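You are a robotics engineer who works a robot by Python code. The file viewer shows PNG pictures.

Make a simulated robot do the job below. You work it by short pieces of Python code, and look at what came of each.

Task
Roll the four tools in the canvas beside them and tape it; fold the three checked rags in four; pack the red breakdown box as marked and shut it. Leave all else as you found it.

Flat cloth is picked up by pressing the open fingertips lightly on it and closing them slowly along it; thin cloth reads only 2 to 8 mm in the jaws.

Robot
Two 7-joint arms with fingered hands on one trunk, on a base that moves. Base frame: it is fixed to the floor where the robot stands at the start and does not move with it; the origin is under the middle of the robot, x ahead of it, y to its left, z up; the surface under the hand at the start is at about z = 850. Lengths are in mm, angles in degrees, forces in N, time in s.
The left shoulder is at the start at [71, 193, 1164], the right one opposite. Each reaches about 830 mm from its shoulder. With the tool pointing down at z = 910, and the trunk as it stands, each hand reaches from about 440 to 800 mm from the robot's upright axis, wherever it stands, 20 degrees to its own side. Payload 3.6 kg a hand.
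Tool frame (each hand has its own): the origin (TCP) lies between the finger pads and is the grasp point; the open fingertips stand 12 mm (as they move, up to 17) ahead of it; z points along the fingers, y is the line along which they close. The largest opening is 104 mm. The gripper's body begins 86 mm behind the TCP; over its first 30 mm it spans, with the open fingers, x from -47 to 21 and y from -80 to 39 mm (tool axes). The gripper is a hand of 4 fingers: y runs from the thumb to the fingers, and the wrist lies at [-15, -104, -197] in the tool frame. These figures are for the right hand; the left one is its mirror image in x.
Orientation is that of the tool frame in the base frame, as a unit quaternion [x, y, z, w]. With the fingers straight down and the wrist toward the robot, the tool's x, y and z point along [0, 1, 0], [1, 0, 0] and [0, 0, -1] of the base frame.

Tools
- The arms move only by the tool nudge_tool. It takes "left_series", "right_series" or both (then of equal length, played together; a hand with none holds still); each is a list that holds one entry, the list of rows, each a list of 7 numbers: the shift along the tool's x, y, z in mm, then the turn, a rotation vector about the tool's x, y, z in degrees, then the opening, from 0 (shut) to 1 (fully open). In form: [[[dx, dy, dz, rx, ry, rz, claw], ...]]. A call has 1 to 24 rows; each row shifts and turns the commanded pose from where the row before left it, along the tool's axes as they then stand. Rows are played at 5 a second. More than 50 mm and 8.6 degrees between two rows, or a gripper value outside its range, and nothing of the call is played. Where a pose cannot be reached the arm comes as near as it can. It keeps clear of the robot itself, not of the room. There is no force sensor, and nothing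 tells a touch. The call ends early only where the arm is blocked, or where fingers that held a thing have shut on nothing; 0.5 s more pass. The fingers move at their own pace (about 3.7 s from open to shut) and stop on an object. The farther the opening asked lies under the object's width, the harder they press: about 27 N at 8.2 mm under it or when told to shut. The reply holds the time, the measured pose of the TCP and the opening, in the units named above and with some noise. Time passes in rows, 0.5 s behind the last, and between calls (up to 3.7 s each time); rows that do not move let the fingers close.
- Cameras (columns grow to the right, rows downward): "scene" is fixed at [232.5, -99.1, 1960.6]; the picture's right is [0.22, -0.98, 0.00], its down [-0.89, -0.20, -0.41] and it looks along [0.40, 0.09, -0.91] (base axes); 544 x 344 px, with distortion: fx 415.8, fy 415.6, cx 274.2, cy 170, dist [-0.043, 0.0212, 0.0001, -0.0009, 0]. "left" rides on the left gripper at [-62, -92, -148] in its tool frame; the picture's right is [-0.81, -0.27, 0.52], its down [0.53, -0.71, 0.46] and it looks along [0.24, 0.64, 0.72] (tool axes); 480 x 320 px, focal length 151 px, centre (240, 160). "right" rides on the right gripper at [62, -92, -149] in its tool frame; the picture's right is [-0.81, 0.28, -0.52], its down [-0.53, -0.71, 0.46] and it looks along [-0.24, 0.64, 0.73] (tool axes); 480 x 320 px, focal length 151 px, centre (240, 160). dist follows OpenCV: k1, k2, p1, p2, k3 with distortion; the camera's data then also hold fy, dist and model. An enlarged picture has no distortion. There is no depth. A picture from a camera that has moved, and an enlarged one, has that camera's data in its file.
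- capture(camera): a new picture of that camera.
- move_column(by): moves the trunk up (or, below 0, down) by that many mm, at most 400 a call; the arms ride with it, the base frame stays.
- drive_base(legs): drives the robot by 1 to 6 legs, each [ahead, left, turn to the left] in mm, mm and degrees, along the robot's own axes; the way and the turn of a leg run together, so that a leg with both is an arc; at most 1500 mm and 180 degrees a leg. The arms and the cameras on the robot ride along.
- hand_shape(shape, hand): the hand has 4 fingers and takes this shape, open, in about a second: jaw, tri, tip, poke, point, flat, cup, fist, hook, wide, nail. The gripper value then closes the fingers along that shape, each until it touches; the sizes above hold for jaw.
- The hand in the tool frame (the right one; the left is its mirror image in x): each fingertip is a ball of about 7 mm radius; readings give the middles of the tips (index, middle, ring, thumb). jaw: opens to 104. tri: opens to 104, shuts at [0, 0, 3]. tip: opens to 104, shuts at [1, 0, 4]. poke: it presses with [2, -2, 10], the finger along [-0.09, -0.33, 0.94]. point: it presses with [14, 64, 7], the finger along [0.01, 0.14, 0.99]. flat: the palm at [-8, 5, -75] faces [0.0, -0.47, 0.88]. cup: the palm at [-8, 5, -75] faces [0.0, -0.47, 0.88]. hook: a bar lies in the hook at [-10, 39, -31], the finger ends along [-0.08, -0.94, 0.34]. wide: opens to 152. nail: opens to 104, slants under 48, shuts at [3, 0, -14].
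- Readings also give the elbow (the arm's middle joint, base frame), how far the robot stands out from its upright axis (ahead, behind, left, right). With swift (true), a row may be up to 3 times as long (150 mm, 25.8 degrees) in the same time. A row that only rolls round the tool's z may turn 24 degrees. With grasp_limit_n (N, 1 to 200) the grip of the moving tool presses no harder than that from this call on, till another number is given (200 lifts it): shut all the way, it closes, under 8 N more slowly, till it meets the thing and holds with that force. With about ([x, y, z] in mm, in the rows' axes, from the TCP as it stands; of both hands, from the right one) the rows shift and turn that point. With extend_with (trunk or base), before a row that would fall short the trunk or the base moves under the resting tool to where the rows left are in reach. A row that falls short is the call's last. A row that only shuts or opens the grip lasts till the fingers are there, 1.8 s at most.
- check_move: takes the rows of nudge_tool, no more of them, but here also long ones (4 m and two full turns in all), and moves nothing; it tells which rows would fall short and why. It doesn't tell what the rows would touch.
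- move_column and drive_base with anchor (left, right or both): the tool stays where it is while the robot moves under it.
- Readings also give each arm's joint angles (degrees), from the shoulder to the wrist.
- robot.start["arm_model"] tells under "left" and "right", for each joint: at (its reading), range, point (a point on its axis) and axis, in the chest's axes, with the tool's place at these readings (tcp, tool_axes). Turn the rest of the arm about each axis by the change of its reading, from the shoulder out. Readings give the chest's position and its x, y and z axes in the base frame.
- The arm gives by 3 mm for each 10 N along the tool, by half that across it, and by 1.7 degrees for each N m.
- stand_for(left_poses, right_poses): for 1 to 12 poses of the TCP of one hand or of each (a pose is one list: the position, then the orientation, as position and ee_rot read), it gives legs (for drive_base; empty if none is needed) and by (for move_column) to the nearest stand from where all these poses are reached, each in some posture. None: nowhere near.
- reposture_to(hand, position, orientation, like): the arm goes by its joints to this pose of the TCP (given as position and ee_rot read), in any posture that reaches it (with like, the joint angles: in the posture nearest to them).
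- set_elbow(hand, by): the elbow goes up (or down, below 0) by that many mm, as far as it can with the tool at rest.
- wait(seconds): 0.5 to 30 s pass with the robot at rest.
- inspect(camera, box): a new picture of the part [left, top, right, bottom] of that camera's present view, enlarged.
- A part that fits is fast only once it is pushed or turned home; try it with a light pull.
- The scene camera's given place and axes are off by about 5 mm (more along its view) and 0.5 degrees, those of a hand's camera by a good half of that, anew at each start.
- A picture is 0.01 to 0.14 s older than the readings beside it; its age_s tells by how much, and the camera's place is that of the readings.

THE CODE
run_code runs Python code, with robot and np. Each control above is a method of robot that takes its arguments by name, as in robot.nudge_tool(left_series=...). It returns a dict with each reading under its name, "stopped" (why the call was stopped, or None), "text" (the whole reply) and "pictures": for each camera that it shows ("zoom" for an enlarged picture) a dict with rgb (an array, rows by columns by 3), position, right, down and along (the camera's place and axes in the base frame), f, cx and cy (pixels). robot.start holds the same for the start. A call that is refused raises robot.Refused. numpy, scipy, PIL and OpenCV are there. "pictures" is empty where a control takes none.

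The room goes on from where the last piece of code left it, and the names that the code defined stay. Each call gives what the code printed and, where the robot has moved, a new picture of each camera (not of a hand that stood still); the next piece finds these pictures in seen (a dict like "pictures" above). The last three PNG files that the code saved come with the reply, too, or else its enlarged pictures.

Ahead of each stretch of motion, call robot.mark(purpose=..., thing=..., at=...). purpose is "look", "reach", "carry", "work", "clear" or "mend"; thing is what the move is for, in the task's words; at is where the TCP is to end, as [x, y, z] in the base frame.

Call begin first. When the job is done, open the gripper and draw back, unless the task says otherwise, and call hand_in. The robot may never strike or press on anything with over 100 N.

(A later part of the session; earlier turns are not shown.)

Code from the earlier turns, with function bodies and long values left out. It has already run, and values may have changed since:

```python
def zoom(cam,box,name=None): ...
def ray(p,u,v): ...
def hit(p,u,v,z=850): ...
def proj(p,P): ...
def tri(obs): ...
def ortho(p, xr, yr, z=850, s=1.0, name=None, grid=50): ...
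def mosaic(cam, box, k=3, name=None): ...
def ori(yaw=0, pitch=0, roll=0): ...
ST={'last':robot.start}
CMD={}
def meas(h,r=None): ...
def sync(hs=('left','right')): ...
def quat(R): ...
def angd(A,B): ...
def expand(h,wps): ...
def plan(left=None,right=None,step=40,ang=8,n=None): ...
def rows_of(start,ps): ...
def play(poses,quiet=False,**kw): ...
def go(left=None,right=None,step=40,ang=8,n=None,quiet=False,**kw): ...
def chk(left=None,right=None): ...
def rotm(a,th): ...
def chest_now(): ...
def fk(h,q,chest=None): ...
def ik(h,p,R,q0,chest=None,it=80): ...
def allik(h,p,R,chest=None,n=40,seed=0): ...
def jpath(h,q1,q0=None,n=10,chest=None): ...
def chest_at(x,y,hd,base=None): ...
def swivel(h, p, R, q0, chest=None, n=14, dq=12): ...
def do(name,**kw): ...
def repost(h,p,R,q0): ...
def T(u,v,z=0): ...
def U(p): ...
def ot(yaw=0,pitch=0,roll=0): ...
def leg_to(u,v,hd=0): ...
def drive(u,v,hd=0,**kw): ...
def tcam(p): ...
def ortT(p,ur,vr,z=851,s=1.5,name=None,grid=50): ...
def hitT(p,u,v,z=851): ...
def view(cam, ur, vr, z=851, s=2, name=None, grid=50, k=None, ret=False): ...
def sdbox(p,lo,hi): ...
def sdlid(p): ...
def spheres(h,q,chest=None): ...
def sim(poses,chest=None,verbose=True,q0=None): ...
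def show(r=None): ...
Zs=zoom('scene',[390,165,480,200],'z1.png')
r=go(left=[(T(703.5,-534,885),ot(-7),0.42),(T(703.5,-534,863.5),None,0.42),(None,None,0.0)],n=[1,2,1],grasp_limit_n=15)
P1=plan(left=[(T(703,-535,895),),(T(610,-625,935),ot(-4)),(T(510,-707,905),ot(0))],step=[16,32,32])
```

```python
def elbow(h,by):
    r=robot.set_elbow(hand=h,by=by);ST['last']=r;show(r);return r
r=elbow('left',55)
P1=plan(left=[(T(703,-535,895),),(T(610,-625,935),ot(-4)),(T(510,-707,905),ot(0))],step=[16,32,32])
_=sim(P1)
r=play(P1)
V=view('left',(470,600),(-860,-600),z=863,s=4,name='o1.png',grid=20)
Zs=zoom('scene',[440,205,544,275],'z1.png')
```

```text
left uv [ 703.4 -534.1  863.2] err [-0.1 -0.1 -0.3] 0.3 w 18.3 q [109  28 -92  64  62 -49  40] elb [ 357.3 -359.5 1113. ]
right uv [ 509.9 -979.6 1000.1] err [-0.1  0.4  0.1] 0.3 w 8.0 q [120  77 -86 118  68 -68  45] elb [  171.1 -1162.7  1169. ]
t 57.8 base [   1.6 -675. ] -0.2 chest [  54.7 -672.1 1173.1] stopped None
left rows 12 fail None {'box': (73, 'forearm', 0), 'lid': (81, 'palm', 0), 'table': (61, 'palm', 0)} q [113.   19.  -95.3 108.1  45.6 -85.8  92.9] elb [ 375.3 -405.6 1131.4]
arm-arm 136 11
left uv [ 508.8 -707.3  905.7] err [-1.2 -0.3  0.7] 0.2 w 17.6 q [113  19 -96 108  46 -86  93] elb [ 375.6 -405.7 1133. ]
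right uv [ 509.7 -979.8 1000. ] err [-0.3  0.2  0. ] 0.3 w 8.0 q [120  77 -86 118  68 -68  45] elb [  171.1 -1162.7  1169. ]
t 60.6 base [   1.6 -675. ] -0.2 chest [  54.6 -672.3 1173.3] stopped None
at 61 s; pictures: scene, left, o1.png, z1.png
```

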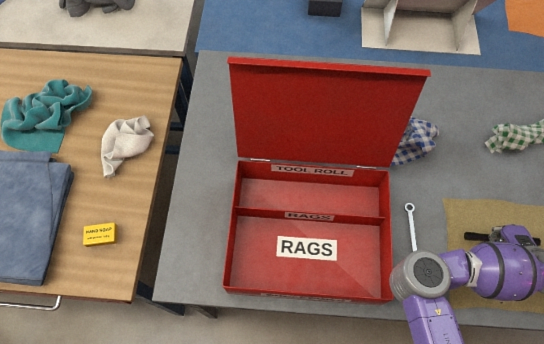

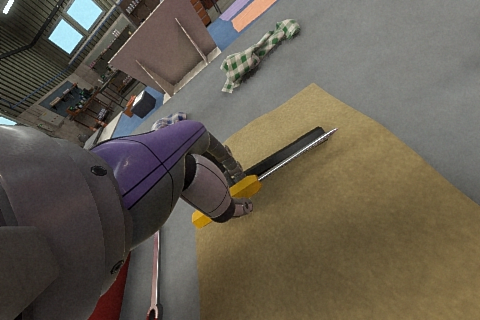

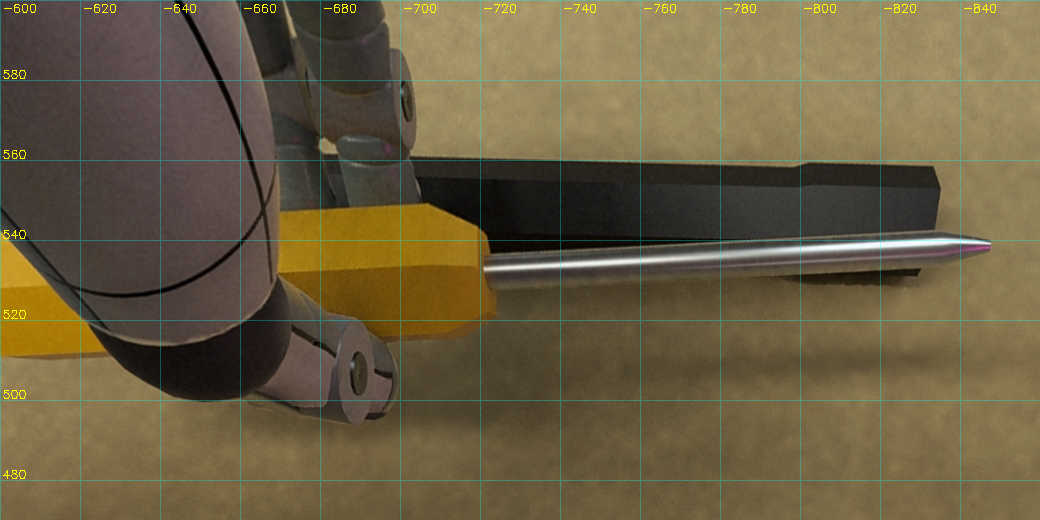

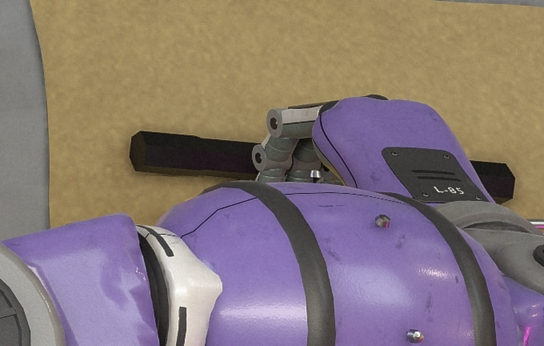

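```python
r=go(left=[(T(508,-707,878),ot(-4)),(T(508,-707,865.5),),(None,None,0.27)],step=[16,6,50],n=[1,1,3])
robot.mark(purpose='work',thing='screwdriver (tool)',at=T(550,-694,867).tolist())
r=go(left=[(T(508,-707,890),None,0.3),(T(531,-694,892),ot(-1),0.8),(None,None,0.8),(T(531,-694,868),)],n=[2,7,2,2])
print(r['left_fingertips'])
V=view('left',(470,600),(-860,-600),z=863,s=4,name='o1.png',grid=20)
```

```text
left uv [ 507.3 -706.7  865.6] err [-0.7  0.3  0.1] 0.2 w 27.3 q [110  20 -99 107  41 -80  91] elb [ 371.2 -401.  1114. ]
right uv [ 509.7 -979.6 1000. ] err [-0.3  0.4  0. ] 0.3 w 8.0 q [120  77 -86 118  68 -68  46] elb [  170.1 -1162.5  1170. ]
t 63.0 base [   1.6 -675. ] -0.2 chest [  54.4 -672.2 1174.2] stopped None
left uv [ 530.4 -693.6  868.4] err [-0.6  0.4  0.4] 0.1 w 83.4 q [110  21 -98 104  42 -79  90] elb [ 370.8 -396.9 1116. ]
right uv [ 509.7 -979.6  999.9] err [-0.3  0.4 -0.1] 0.1 w 8.0 q [120  77 -86 118  68 -68  46] elb [  170.1 -1162.5  1170. ]
t 66.1 base [   1.6 -675. ] -0.2 chest [  54.4 -672.1 1174.6] stopped None
[[-5.8, 48.4, 4.1], [12.6, 47.3, 4.3], [27.0, 49.0, -0.6], [-0.2, -50.1, 3.0]]
at 66 s; pictures: scene, left, o1.png
```

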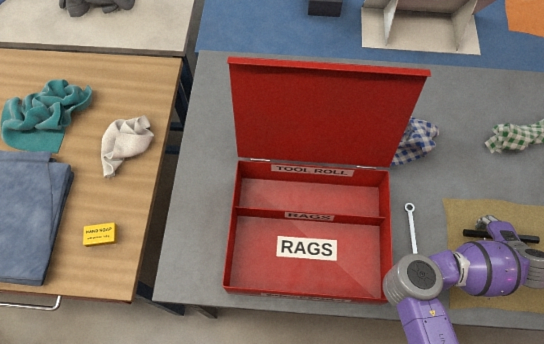

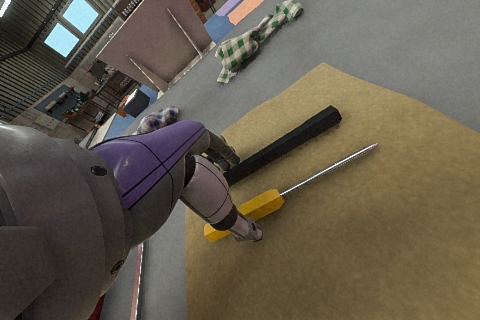

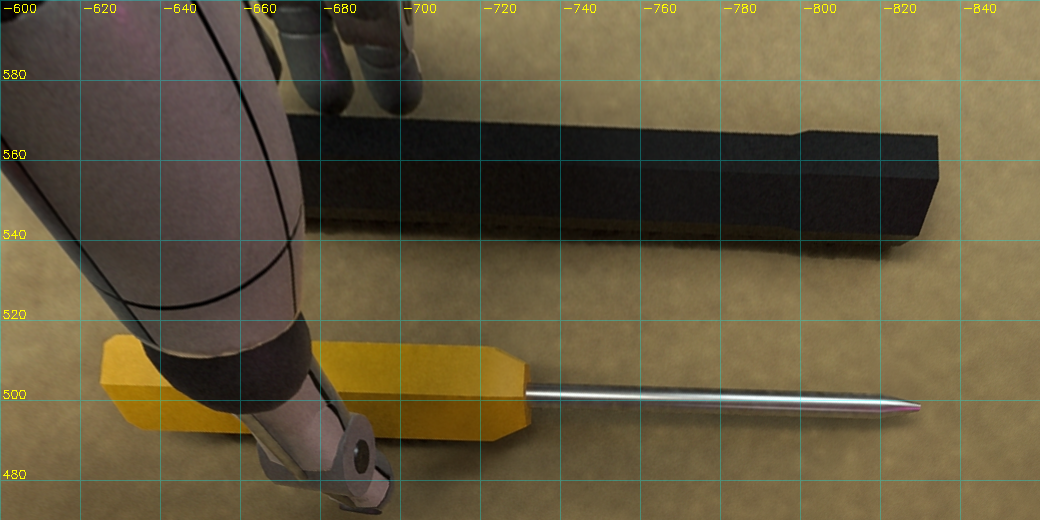

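```python
p=zoom('left',[290,85,380,145],'z1.png')
p=zoom('left',[200,130,290,190],'z2.png')
Zs=zoom('scene',[450,210,544,260],'z3.png')
```

```text
at 66 s; pictures: z1.png, z2.png, z3.png
```

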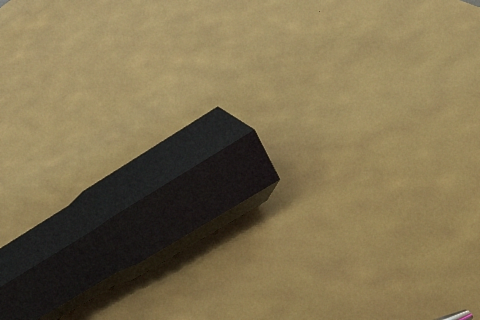

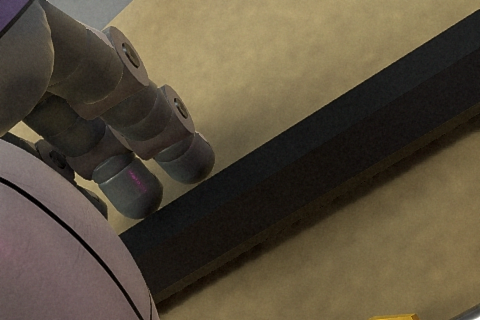

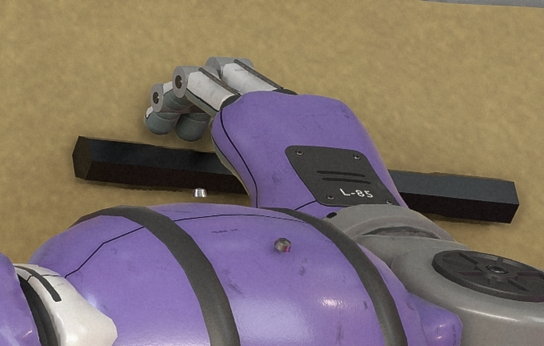

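```python
r=go(left=[(T(533,-698,867),None,0.44),(None,None,0.44)],n=[6,2],grasp_limit_n=5)
V=view('left',(470,600),(-860,-600),z=863,s=4,name='o1.png',grid=20)
```

```text
left uv [ 531.7 -697.8  867.1] err [-1.3  0.2  0.1] 0.1 w 46.2 q [110  20 -98 103  42 -79  90] elb [ 371.2 -401.  1114. ]
right uv [ 509.7 -979.6 1000. ] err [-0.3  0.4  0. ] 0.1 w 8.0 q [120  77 -86 118  68 -68  46] elb [  170.1 -1162.5  1170. ]
t 69.5 base [   1.6 -675. ] -0.2 chest [  54.3 -672.2 1174.6] stopped None
at 70 s; pictures: scene, left, o1.png
```

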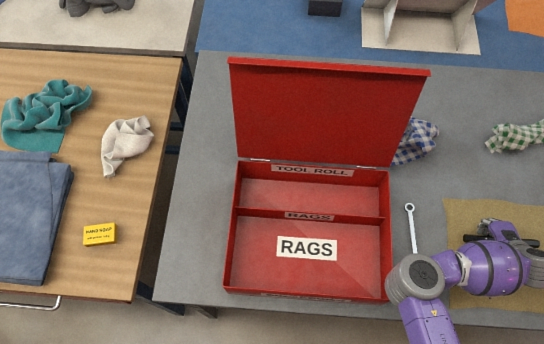

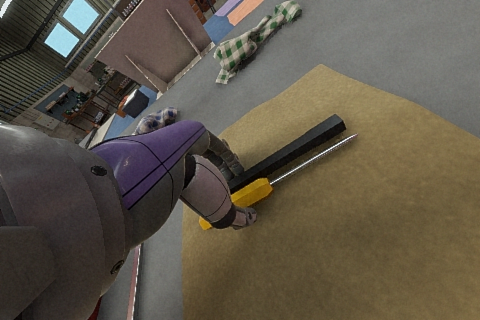

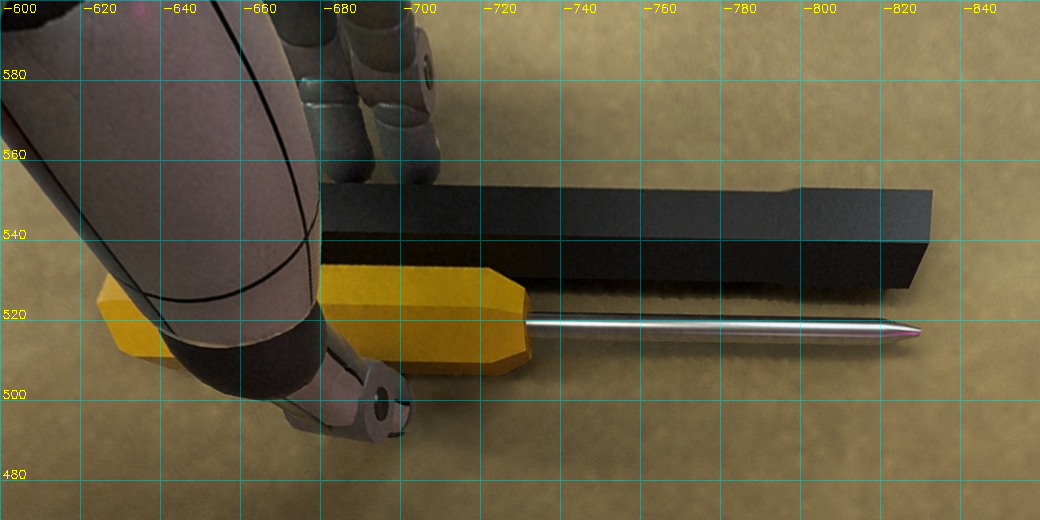

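```python
robot.mark(purpose='carry',thing='small ring spanner (tool)',at=T(536,-730,873).tolist())
r=go(left=[(T(532,-698,868),None,0.56),(T(532,-698,905),None,0.6)],n=[2,2],quiet=True)
P1=plan(left=[(T(500,-560,1040),ot(0),0.6),(T(470,-380,1090),ot(0),0.6)],right=[(T(520,-900,985),ot(1,5)),(T(536,-730,910),ot(1.3,12))],step=36)
_=sim(P1)
r=play(P1)
V=view('right',(470,600),(-860,-600),z=875,s=4,name='o1.png',grid=20)
```

```text
left rows 12 fail None {'box': (119, 'forearm', 0), 'lid': (192, 'palm', 8), 'table': (109, 'palm', 0)} q [132.4  77.6 -80.1 123.   78.9 -82.1  45.8] elb [ 163.6 -181.1 1191.4]
right rows 12 fail None {'box': (258, 'cam', 11), 'lid': (340, 'palm', 11), 'table': (94, 'palm', 11)} q [107.3  37.1 -93.7 119.9  27.9 -81.2  88.3] elb [  332.9 -1029.9  1110.3]
arm-arm 144 0
left uv [ 468.9 -379.8 1089.6] err [-1.1  0.2 -0.4] 0.3 w 61.5 q [131  78 -78 123  79 -82  46] elb [ 161.9 -180.2 1189. ]
right uv [ 536.3 -729.6  909.9] err [ 0.3  0.4 -0.1] 0.3 w 8.0 q [109  37 -96 120  28 -80  90] elb [  334.8 -1029.6  1117. ]
t 74.3 base [   1.6 -675. ] -0.2 chest [  54.7 -672.5 1173.4] stopped None
at 74 s; pictures: scene, right, left, o1.png
```

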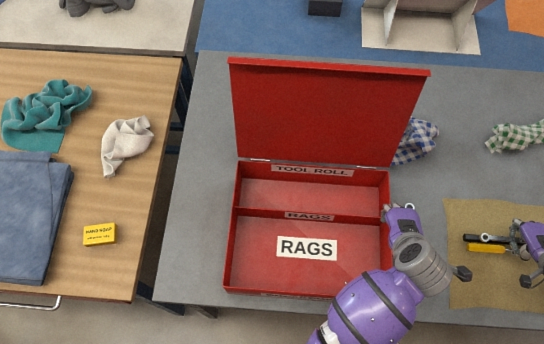

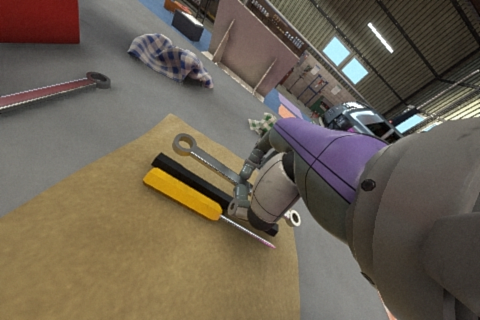

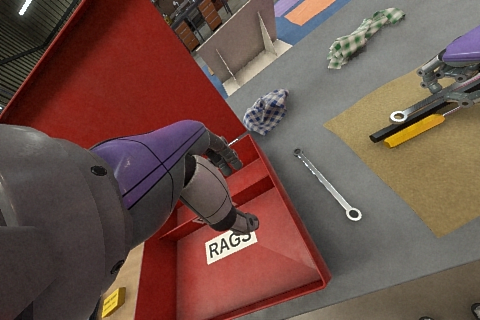

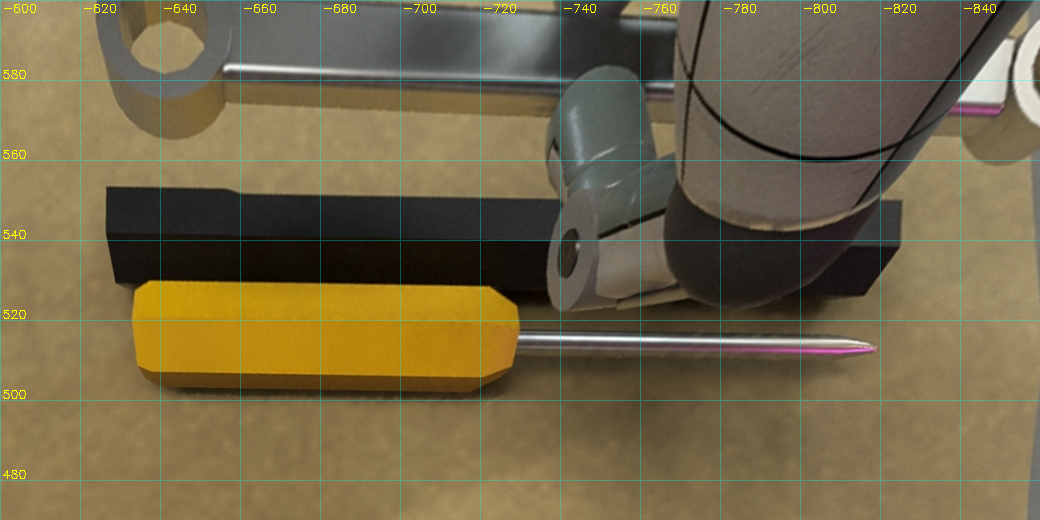

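```python
E1=zoom('left',[360,85,460,155],'z1.png')
E2=zoom('right',[135,120,235,195],'z2.png')
E3=zoom('right',[245,185,325,255],'z3.png')
```

```text
at 74 s; pictures: z1.png, z2.png, z3.png
```

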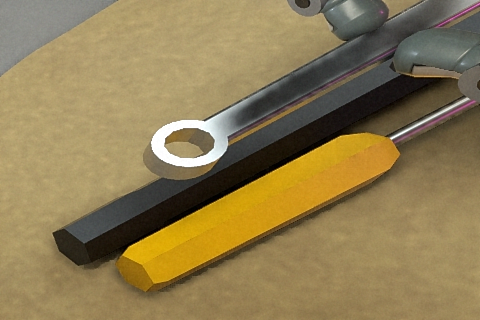

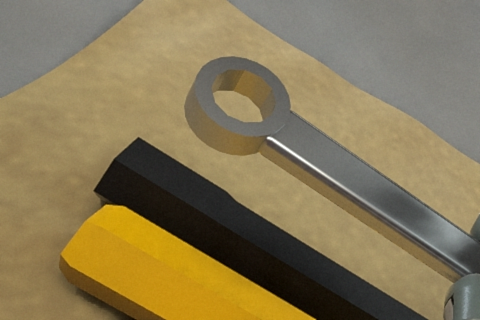

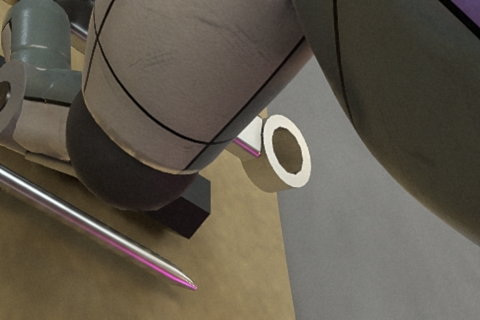

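```python
def triT(o):
    X,e=tri(o);return U(X),np.round(e,1)
ring,e=triT([(E1,189,144),(E2,243,96)]);print('ring',ring,e)
print('hex top far',triT([(E1,53,233),(E2,138,137)]),'near',triT([(E1,63,229),(E2,113,160)]),triT([(E1,63,229),(E2,138,137)]),triT([(E1,83,243),(E2,113,160)]))
# small ring: 159 mm from the large one
o=np.array(E3['position']);d=ray(E3,287,151)
for t in np.arange(100,300,0.5):
    X=U(o+d*t)
    if abs(np.linalg.norm(X-ring)-159.3)<0.2: print(X)
print(hitT(E3,196,288,863),hitT(E2,60,262,863))
```

```text
ring [ 528.6 -650.5  931.6] [1.6 1.6]
hex top far (array([ 554.4, -624.7,  870.3]), array([2.5, 2.5])) near (array([ 548.4, -625.7,  870.3]), array([2.7, 2.7])) (array([ 550.9, -626.2,  875.1]), array([1.9, 1.9])) (array([ 539.6, -626.1,  874.8]), array([1.6, 1.6]))
[ 533.7 -809.5  921.5]
[ 520.2 -829.9  863. ] [ 513.8 -633.1  863. ]
at 74 s; pictures: none, as the robot has not moved
```

```python
r=go(right=[(T(539,-734,882),),(T(539,-734,869),),(None,None,0.22)],step=[15,7,50],n=[1,1,3])
robot.mark(purpose='reach',thing='large ring spanner (tool)',at=T(531,-488,843).tolist())
r=go(right=[(T(539,-734,910),None,0.22)],step=21)
p=zoom('left',[360,70,480,155],'z1.png')
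V=view('right',(470,600),(-860,-600),z=875,s=4,name='o1.png',grid=20)
```

```text
left uv [ 468.8 -379.5 1089.5] err [-1.2  0.5 -0.5] 0.3 w 61.5 q [131  78 -78 123  79 -82  46] elb [ 161.9 -180.2 1189. ]
right uv [ 538.9 -733.2  869.5] err [-0.1  0.8  0.5] 0.3 w 23.3 q [104  37 -97 117  22 -77  91] elb [  329.9 -1028.9  1093. ]
t 76.6 base [   1.6 -675. ] -0.2 chest [  54.5 -672.1 1173.4] stopped None
left uv [ 468.7 -379.5 1089.4] err [-1.3  0.5 -0.6] 0.3 w 61.5 q [131  78 -78 123  79 -82  46] elb [ 161.9 -180.2 1190. ]
right uv [ 538.6 -733.6  910.6] err [-0.4  0.4  0.6] 0.3 w 23.3 q [109  38 -95 120  28 -80  89] elb [  332.4 -1032.3  1116. ]
t 77.4 base [   1.6 -675. ] -0.2 chest [  54.4 -672.1 1173.8] stopped None
at 77 s; pictures: scene, right, z1.png, o1.png
```

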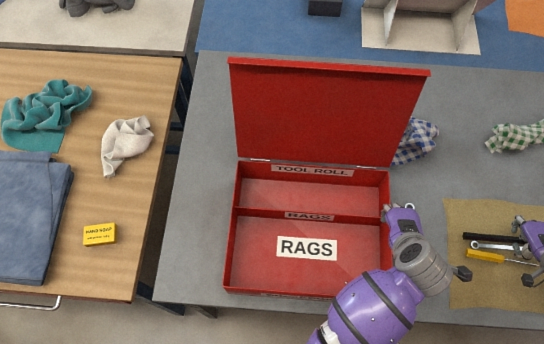

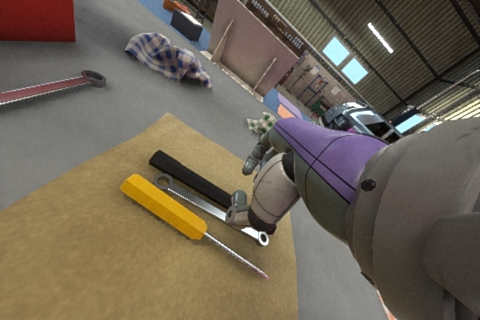

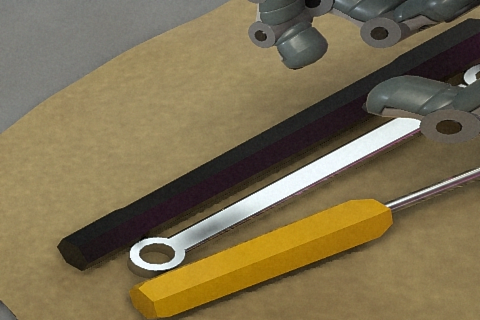

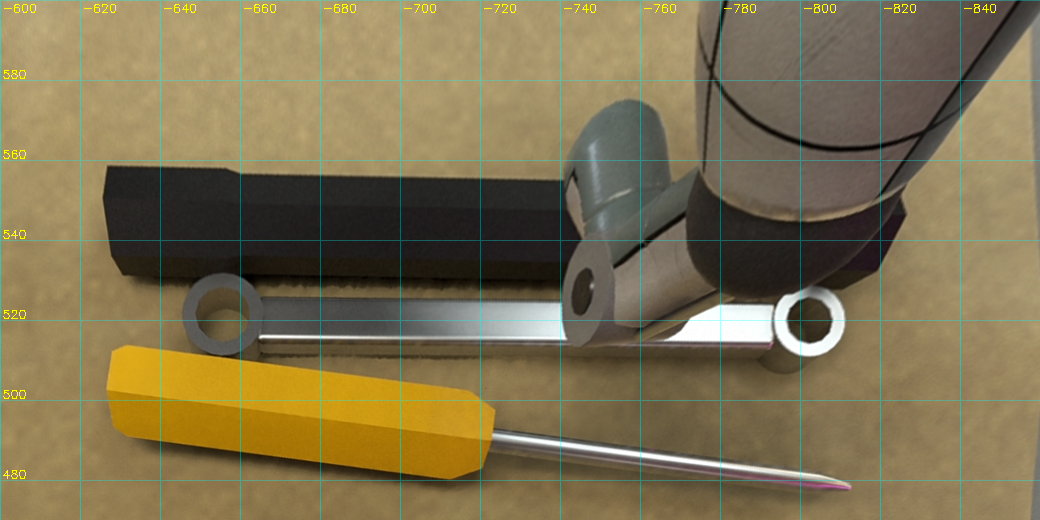

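```python
F1=zoom('left',[280,135,380,230],'z1.png')
P1=plan(right=[(T(535,-640,945),ot(45,4),0.2),(T(531,-492,885),ot(93),0.19)],step=32)
_=sim(P1)
chk(right=[(T(535,-640,945),ot(45,4)),(T(531,-492,885),ot(93)),(T(531,-488,842),)])
```

```text
right rows 13 fail None {'box': (43, 'palm', 12), 'lid': (131, 'palm', 12), 'table': (67, 'palm', 12)} q [108.5  -1.8 -89.6  56.7 105.5 -55.7 -42.7] elb [ 378.2 -825.8 1111.1]
arm-arm 160 12
every row is in reach
right fingertips at the last pose, as now bent (base frame): [[592.0, -384.0, 856.0], [608.0, -405.0, 890.0], [624.0, -404.0, 898.0], [599.0, -423.0, 857.0]]
at 77 s; pictures: scene, z1.png
```

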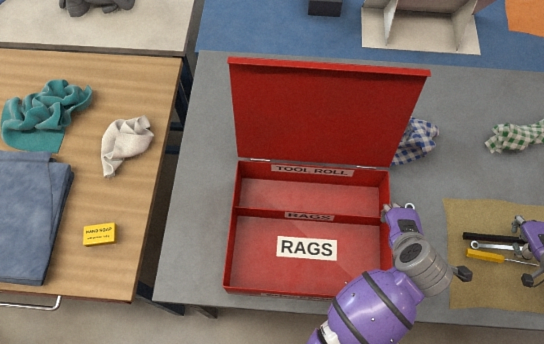

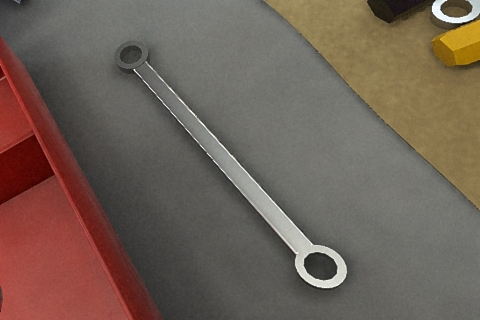

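```python
a=hitT(F1,132,54,859);b=hitT(F1,321,266,859);print(a,b,(a+b)/2,np.degrees(np.arctan2(*(a-b)[[1,0]])))
r=play(P1)
V=view('right',(400,660),(-540,-440),z=858,s=4,name='o1.png',grid=20)
```

```text
[ 622.6 -484.9  859. ] [ 430.  -495.1  859. ] [ 526.3 -490.   859. ] 3.033429606792714
left uv [ 468.8 -379.6 1089.6] err [-1.2  0.4 -0.4] 0.2 w 61.5 q [131  78 -79 123  79 -82  46] elb [ 161.9 -180.2 1190. ]
right uv [ 530.7 -491.1  884.9] err [-0.3  0.9 -0.1] 0.3 w 21.0 q [107  -2 -87  56 104 -57 -43] elb [ 376.9 -824.6 1106. ]
t 80.5 base [   1.6 -674.9] -0.2 chest [  54.4 -672.1 1174.5] stopped None
at 80 s; pictures: scene, right, o1.png
```

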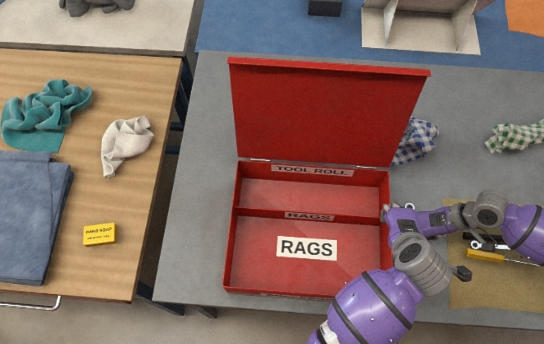

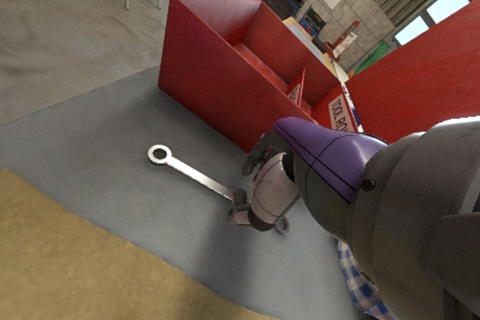

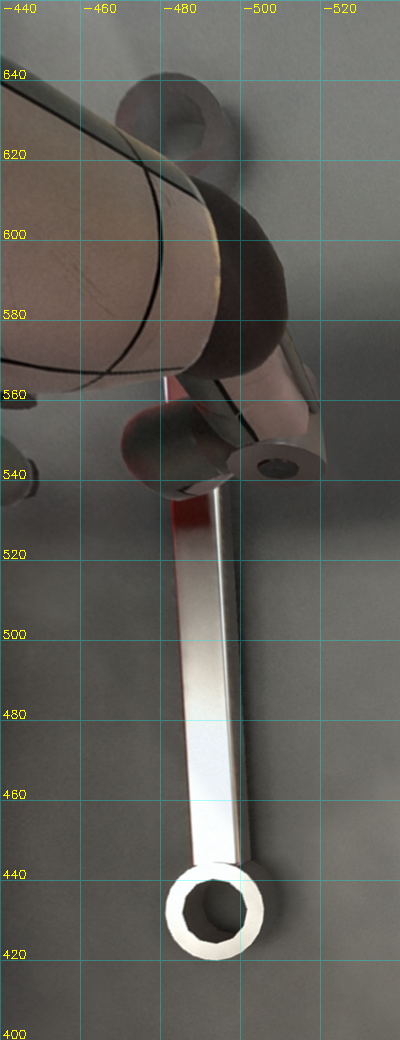

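```python
r=go(right=[(T(535,-488.5,860),None,0.19),(T(535,-488.5,846),),(T(535,-488.5,841.5),)],step=[25,14,5])
r=go(right=[(None,None,0.0)],grasp_limit_n=7)
robot.mark(purpose='carry',thing='large ring spanner (tool)',at=T(533,-731,858).tolist())
r=go(right=[(T(535,-488.5,874),)],step=8)
C3=zoom('right',[130,120,330,255],'z1.png')
```

```text
left uv [ 468.7 -379.6 1089.7] err [-1.3  0.4 -0.3] 0.3 w 61.5 q [131  78 -78 123  79 -82  46] elb [ 161.9 -180.2 1190. ]
right uv [ 535.1 -487.5  842.9] err [0.1 1.  1.4] 0.4 w 21.0 q [104  -5 -90  50 105 -54 -48] elb [ 370.1 -809.4 1087. ]
t 81.7 base [   1.6 -675. ] -0.2 chest [  54.4 -672.2 1173.8] stopped None
left uv [ 468.6 -379.5 1089.6] err [-1.4  0.5 -0.4] 0.3 w 61.5 q [131  78 -78 123  79 -82  46] elb [ 161.9 -180.2 1190. ]
right uv [ 535.2 -487.7  842.8] err [0.2 0.8 1.3] 0.4 w 9.7 q [104  -5 -90  50 105 -54 -48] elb [ 370.1 -809.4 1086. ]
t 83.2 base [   1.6 -675. ] -0.2 chest [  54.3 -672.2 1173.8] stopped None
left uv [ 468.8 -379.5 1089.5] err [-1.2  0.5 -0.5] 0.3 w 61.5 q [131  78 -78 123  79 -82  46] elb [ 161.9 -180.2 1190. ]
right uv [ 534.9 -487.8  874.5] err [-0.1  0.7  0.5] 0.3 w 8.4 q [107  -4 -88  53 104 -56 -45] elb [ 375.2 -816.3 1102. ]
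t 84.7 base [   1.6 -675. ] -0.2 chest [  54.5 -672.1 1173.7] stopped None
at 85 s; pictures: scene, right, z1.png
```

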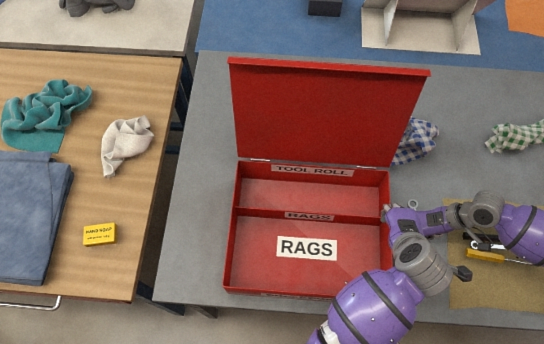

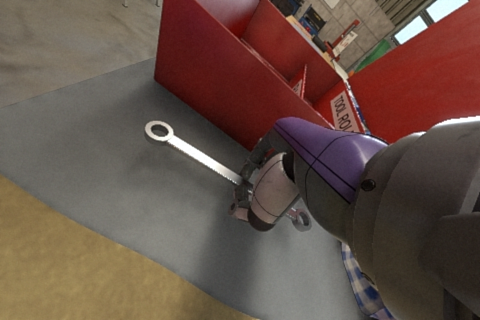

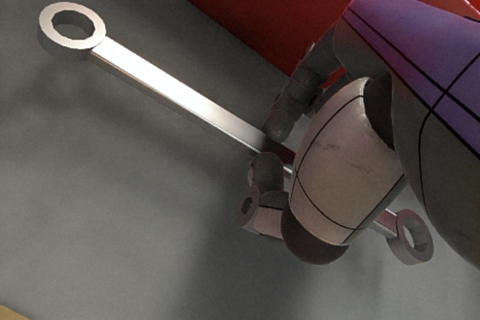

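```python
P1=plan(right=[(T(535,-500,915),ot(90)),(T(535,-630,930),ot(46,4)),(T(533,-735,900),ot(0,8))],step=[21,26,26],ang=7.5)
_=sim(P1)
r=play(P1)
V=view('right',(470,600),(-860,-600),z=862,s=4,name='o1.png',grid=20)
E1=zoom('left',[360,70,480,155],'z1.png')
E2=zoom('right',[110,105,245,200],'z2.png')
```

```text
right rows 16 fail None {'box': (44, 'palm', 0), 'lid': (127, 'palm', 0), 'table': (70, 'palm', 0)} q [ 113.6   36.4 -100.7  118.1   34.2  -77.9   92.2] elb [  338.6 -1027.   1136.1]
arm-arm 144 2
left uv [ 469.1 -379.9 1089.4] err [-0.9  0.1 -0.6] 0.3 w 61.5 q [131  78 -78 123  79 -82  46] elb [ 161.9 -180.2 1190. ]
right uv [ 532.3 -734.8  901. ] err [-0.7  0.2  1. ] 0.2 w 8.2 q [113  36 -99 118  34 -78  91] elb [  338.1 -1028.1  1132. ]
t 88.3 base [   1.6 -675. ] -0.2 chest [  54.5 -672.2 1173.9] stopped None
at 88 s; pictures: scene, right, o1.png, z1.png, z2.png
```

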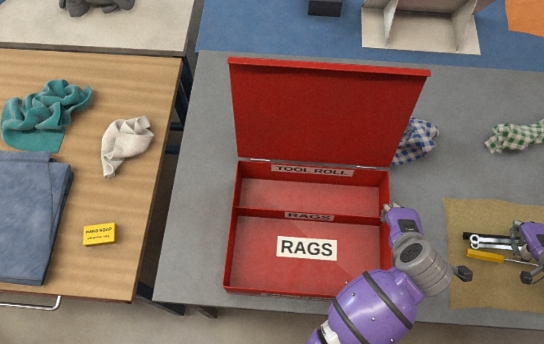

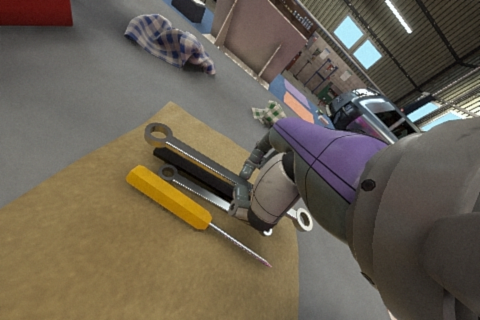

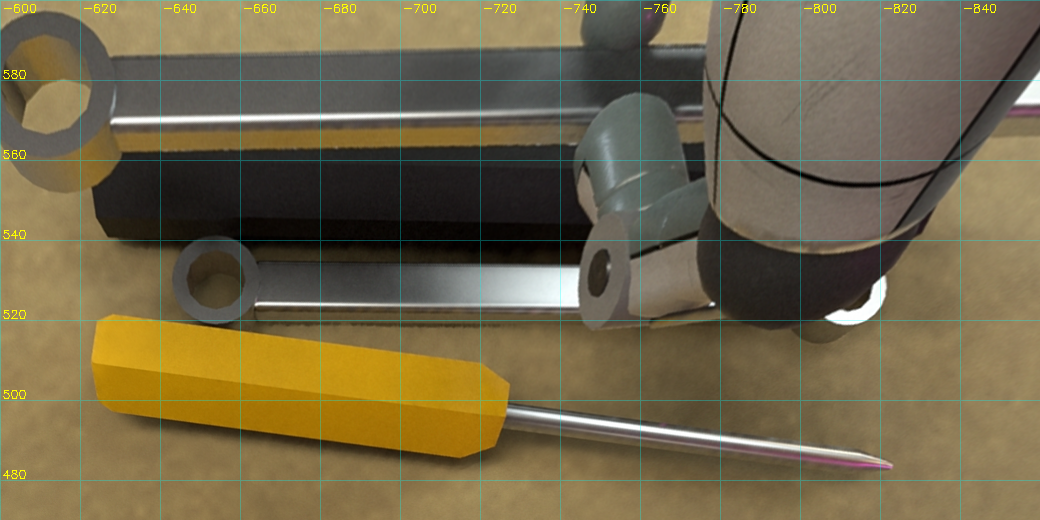

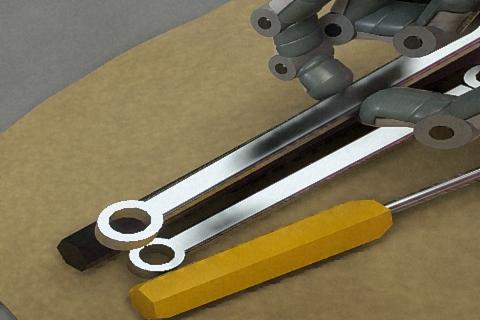

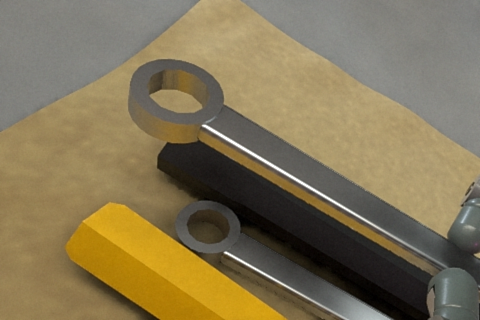

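```python
a,e=triT([(E1,129,220),(E2,177,92)]);b,e2=triT([(E1,157,255),(E2,208,226)]);print(a,e,b,e2)
du=b[0]-a[0];print(du)
u0=532.3+np.clip(du,-6,6)+2
r=go(right=[(T(u0,-735,877),ot(-1.2,18)),(T(u0,-735,864),),(None,None,0.17)],step=[14,7,50],n=[1,1,3])
robot.mark(purpose='clear',thing='tools',at=T(u0,-735,915).tolist())
r=go(right=[(T(u0-3,-735,915),None,0.2)],step=21)
p=zoom('left',[360,70,480,155],'z1.png')
V=view('right',(470,600),(-860,-600),z=868,s=4,name='o1.png',grid=20)
```

```text
[ 526.9 -630.4  916.5] [1.2 1.2] [ 526.1 -653.5  864.4] [2.2 2.2]
-0.7840929008648345
left uv [ 468.8 -379.9 1089.4] err [-1.2  0.1 -0.6] 0.3 w 61.5 q [131  78 -78 123  79 -82  46] elb [ 162.9 -180.4 1189. ]
right uv [ 533.9 -734.3  866.4] err [0.4 0.7 2.4] 0.2 w 17.8 q [ 107   35 -105  119   14  -81  101] elb [  336.  -1021.7  1100. ]
t 90.4 base [   1.6 -675. ] -0.2 chest [  54.5 -672.1 1172.8] stopped None
left uv [ 468.9 -380.  1089.4] err [-1.1  0.  -0.6] 0.3 w 61.5 q [131  78 -78 123  79 -82  46] elb [ 161.9 -180.2 1190. ]
right uv [ 530.3 -734.9  915.6] err [-0.2  0.1  0.6] 0.2 w 21.2 q [ 112   37 -102  124   21  -85   98] elb [  337.1 -1028.   1127. ]
t 91.7 base [   1.6 -675. ] -0.2 chest [  54.4 -672.1 1174. ] stopped None
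at 92 s; pictures: scene, right, z1.png, o1.png
```

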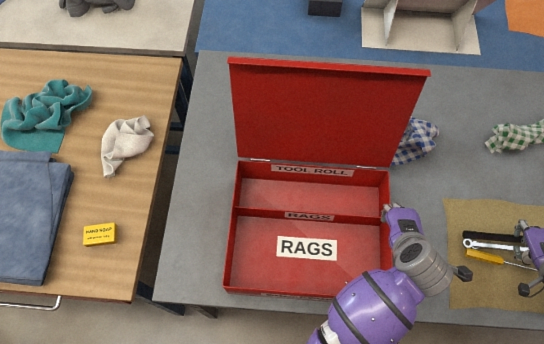

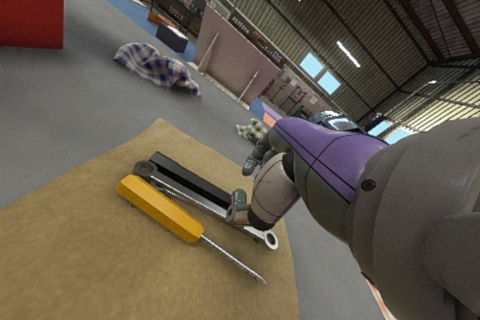

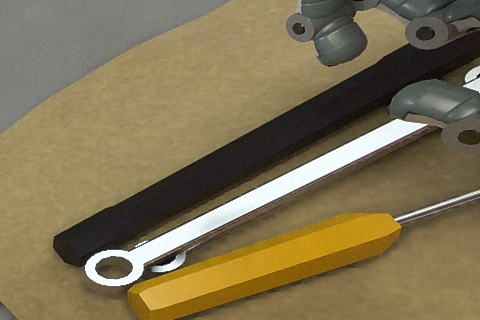

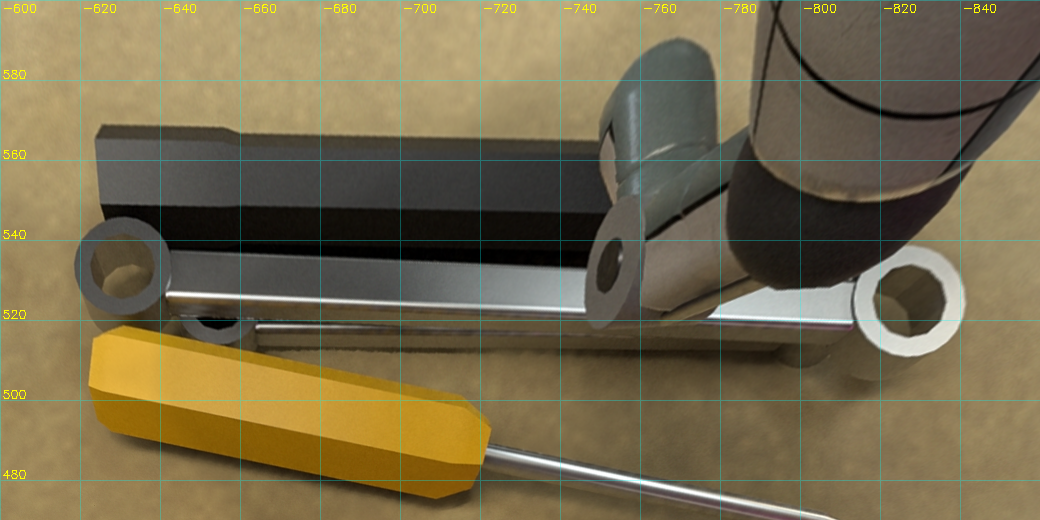

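```python
G1=mosaic('left',[320,0,420,80],8,'z1.png')
G2=mosaic('left',[235,80,305,140],10,'z2.png')
G3=mosaic('scene',[470,105,544,165],10,'z3.png')
```

```text
at 92 s; pictures: z1.png, z2.png, z3.png
```

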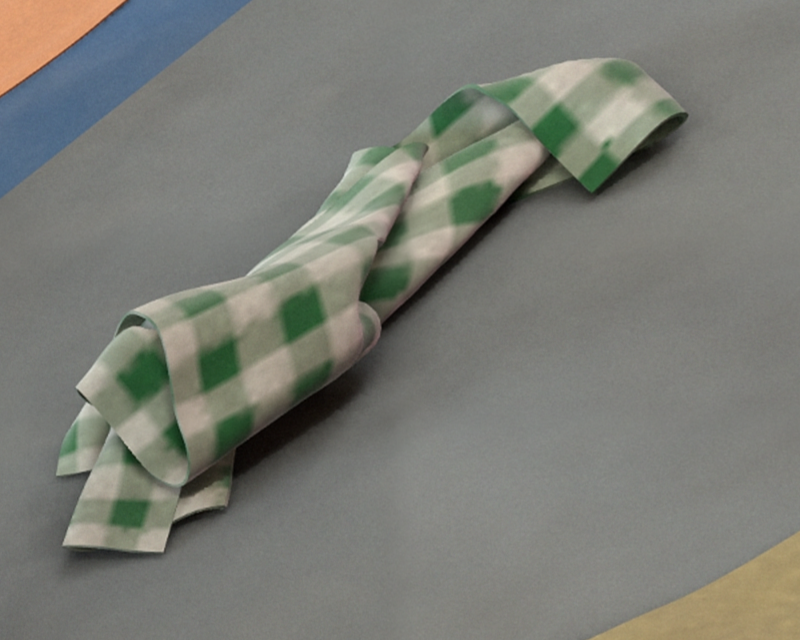

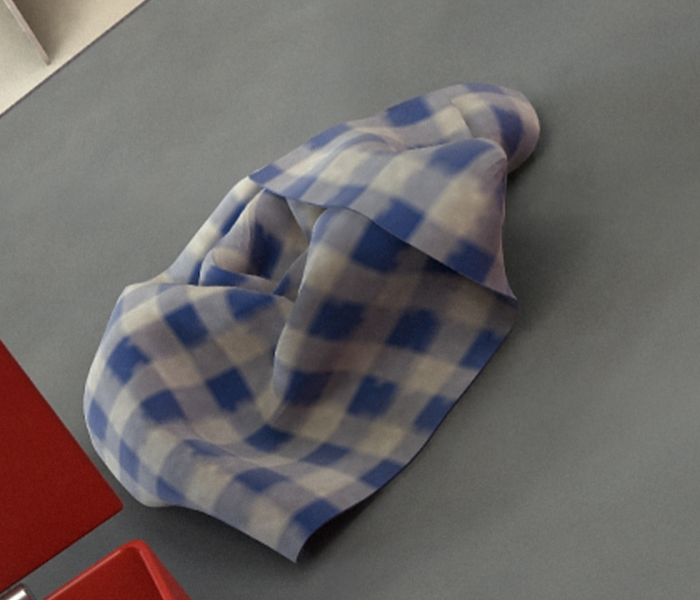

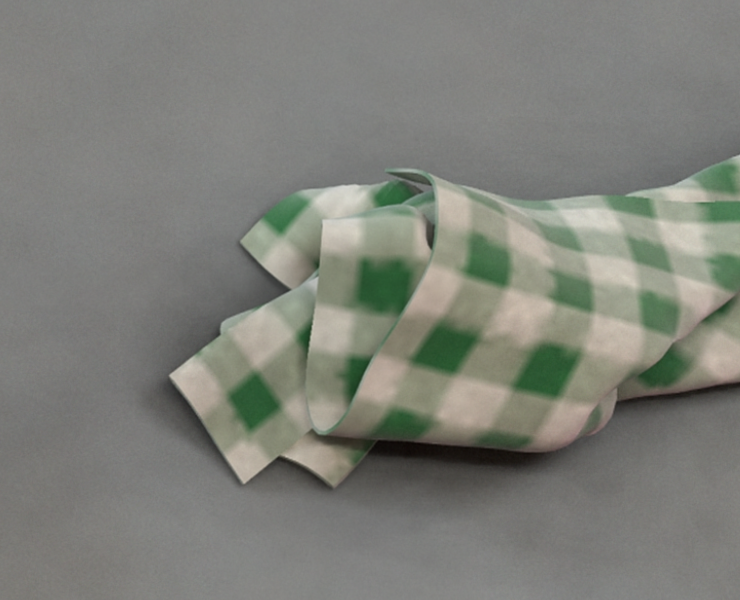

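```python
def shape(h,s):
    r=robot.hand_shape(shape=s,hand=h);ST['last']=r;CMD[h][2]=1.0;print(h,s,r[h+'_gripper_width'],r[h+'_fingertips']);return r
robot.mark(purpose='reach',thing='canvas, near edge',at=T(392,-836,862).tolist())
r=drive(-65,-728)
shape('right','jaw')
P1=plan(left=[(T(395,-540,1040),ot(0,1),0.45),(T(392,-626,900),ot(0,1.5),0.38)],right=[(T(430,-815,915),ot(0,9),0.65),(T(392,-836,900),ot(0,1.5),0.38)],step=30)
_=sim(P1)
```

```text
leg [-66.5 -53.1   0.2]
left uv [ 400.2 -433.7 1089.7] err [0. 0. 0.] 0.0 w 61.5 q [131  78 -78 123  79 -82  46] elb [  93.  -234.5 1190. ]
right uv [ 462.6 -788.2  915.8] err [0. 0. 0.] 0.0 w 21.0 q [ 112   36 -102  124   21  -85   98] elb [  270.3 -1081.6  1127. ]
t 93.2 base [ -68.3 -725.6] 0.2 chest [ -13.4 -727.3 1174. ] stopped None
base uv [ -68.3 -725.6    0. ] 0.20000000000000107
right jaw 95.8 [[5.7, 55.3, 4.2], [-10.2, 53.6, 4.3], [-28.4, 51.8, 0.4], [2.2, -57.2, 1.2]]
left rows 10 fail None {'box': (125, 'forearm', 9), 'lid': (276, 'palm', 0), 'table': (82, 'palm', 9)} q [109.7  46.6 -95.9 132.2  38.6 -83.8  90.2] elb [ 235.6 -327.1 1125.7]
right rows 10 fail None {'box': (318, 'cam', 0), 'lid': (437, 'palm', 0), 'table': (82, 'palm', 9)} q [ 113.6   48.2 -100.2  132.8   39.2  -81.3   91.7] elb [  233.4 -1132.7  1139.9]
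arm-arm 46 9
at 94 s; pictures: scene, right, left
```

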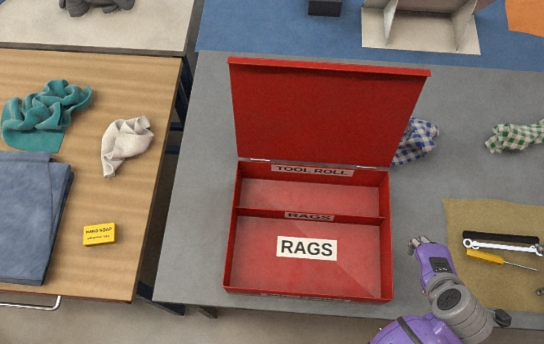

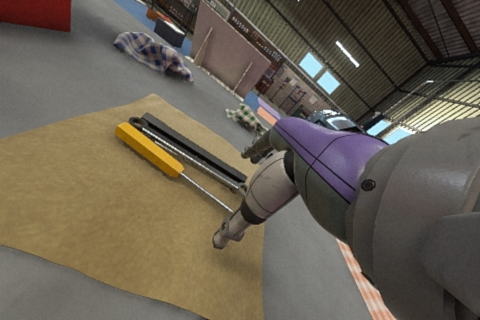

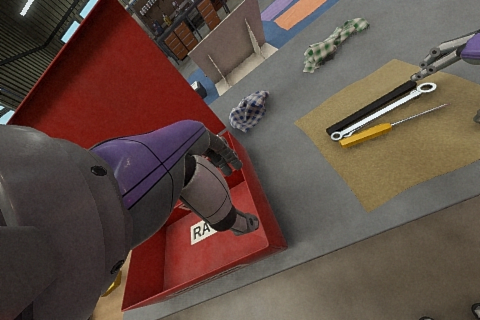

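```python
r=play(P1)
VL=view('left',(330,680),(-900,-560),z=852,s=3,name='o1.png',grid=20)
VR=view('right',(330,680),(-900,-560),z=852,s=3,name='o2.png',grid=20)
print(r['left_fingertips'],r['right_fingertips'])
```

```text
left uv [ 391.8 -626.   900.1] err [-0.2 -0.   0.1] 0.4 w 39.3 q [109  46 -95 132  39 -84  90] elb [ 235.6 -327.9 1124. ]
right uv [ 392.  -835.7  899.9] err [ 0.   0.3 -0.1] 0.2 w 40.5 q [ 114   48 -100  133   39  -81   92] elb [  233.1 -1133.6  1140. ]
t 96.8 base [ -68.5 -725.7] 0.2 chest [ -13.2 -727.1 1174.1] stopped None
[[-5.7, 26.5, 4.0], [11.6, 26.9, 3.6], [26.3, 26.9, -0.2], [0.0, -26.5, 2.8]] [[6.3, 25.7, 3.4], [-10.5, 26.8, 4.1], [-26.8, 27.2, 0.7], [-0.2, -29.5, 3.2]]
at 97 s; pictures: scene, right, left, o1.png, o2.png
```

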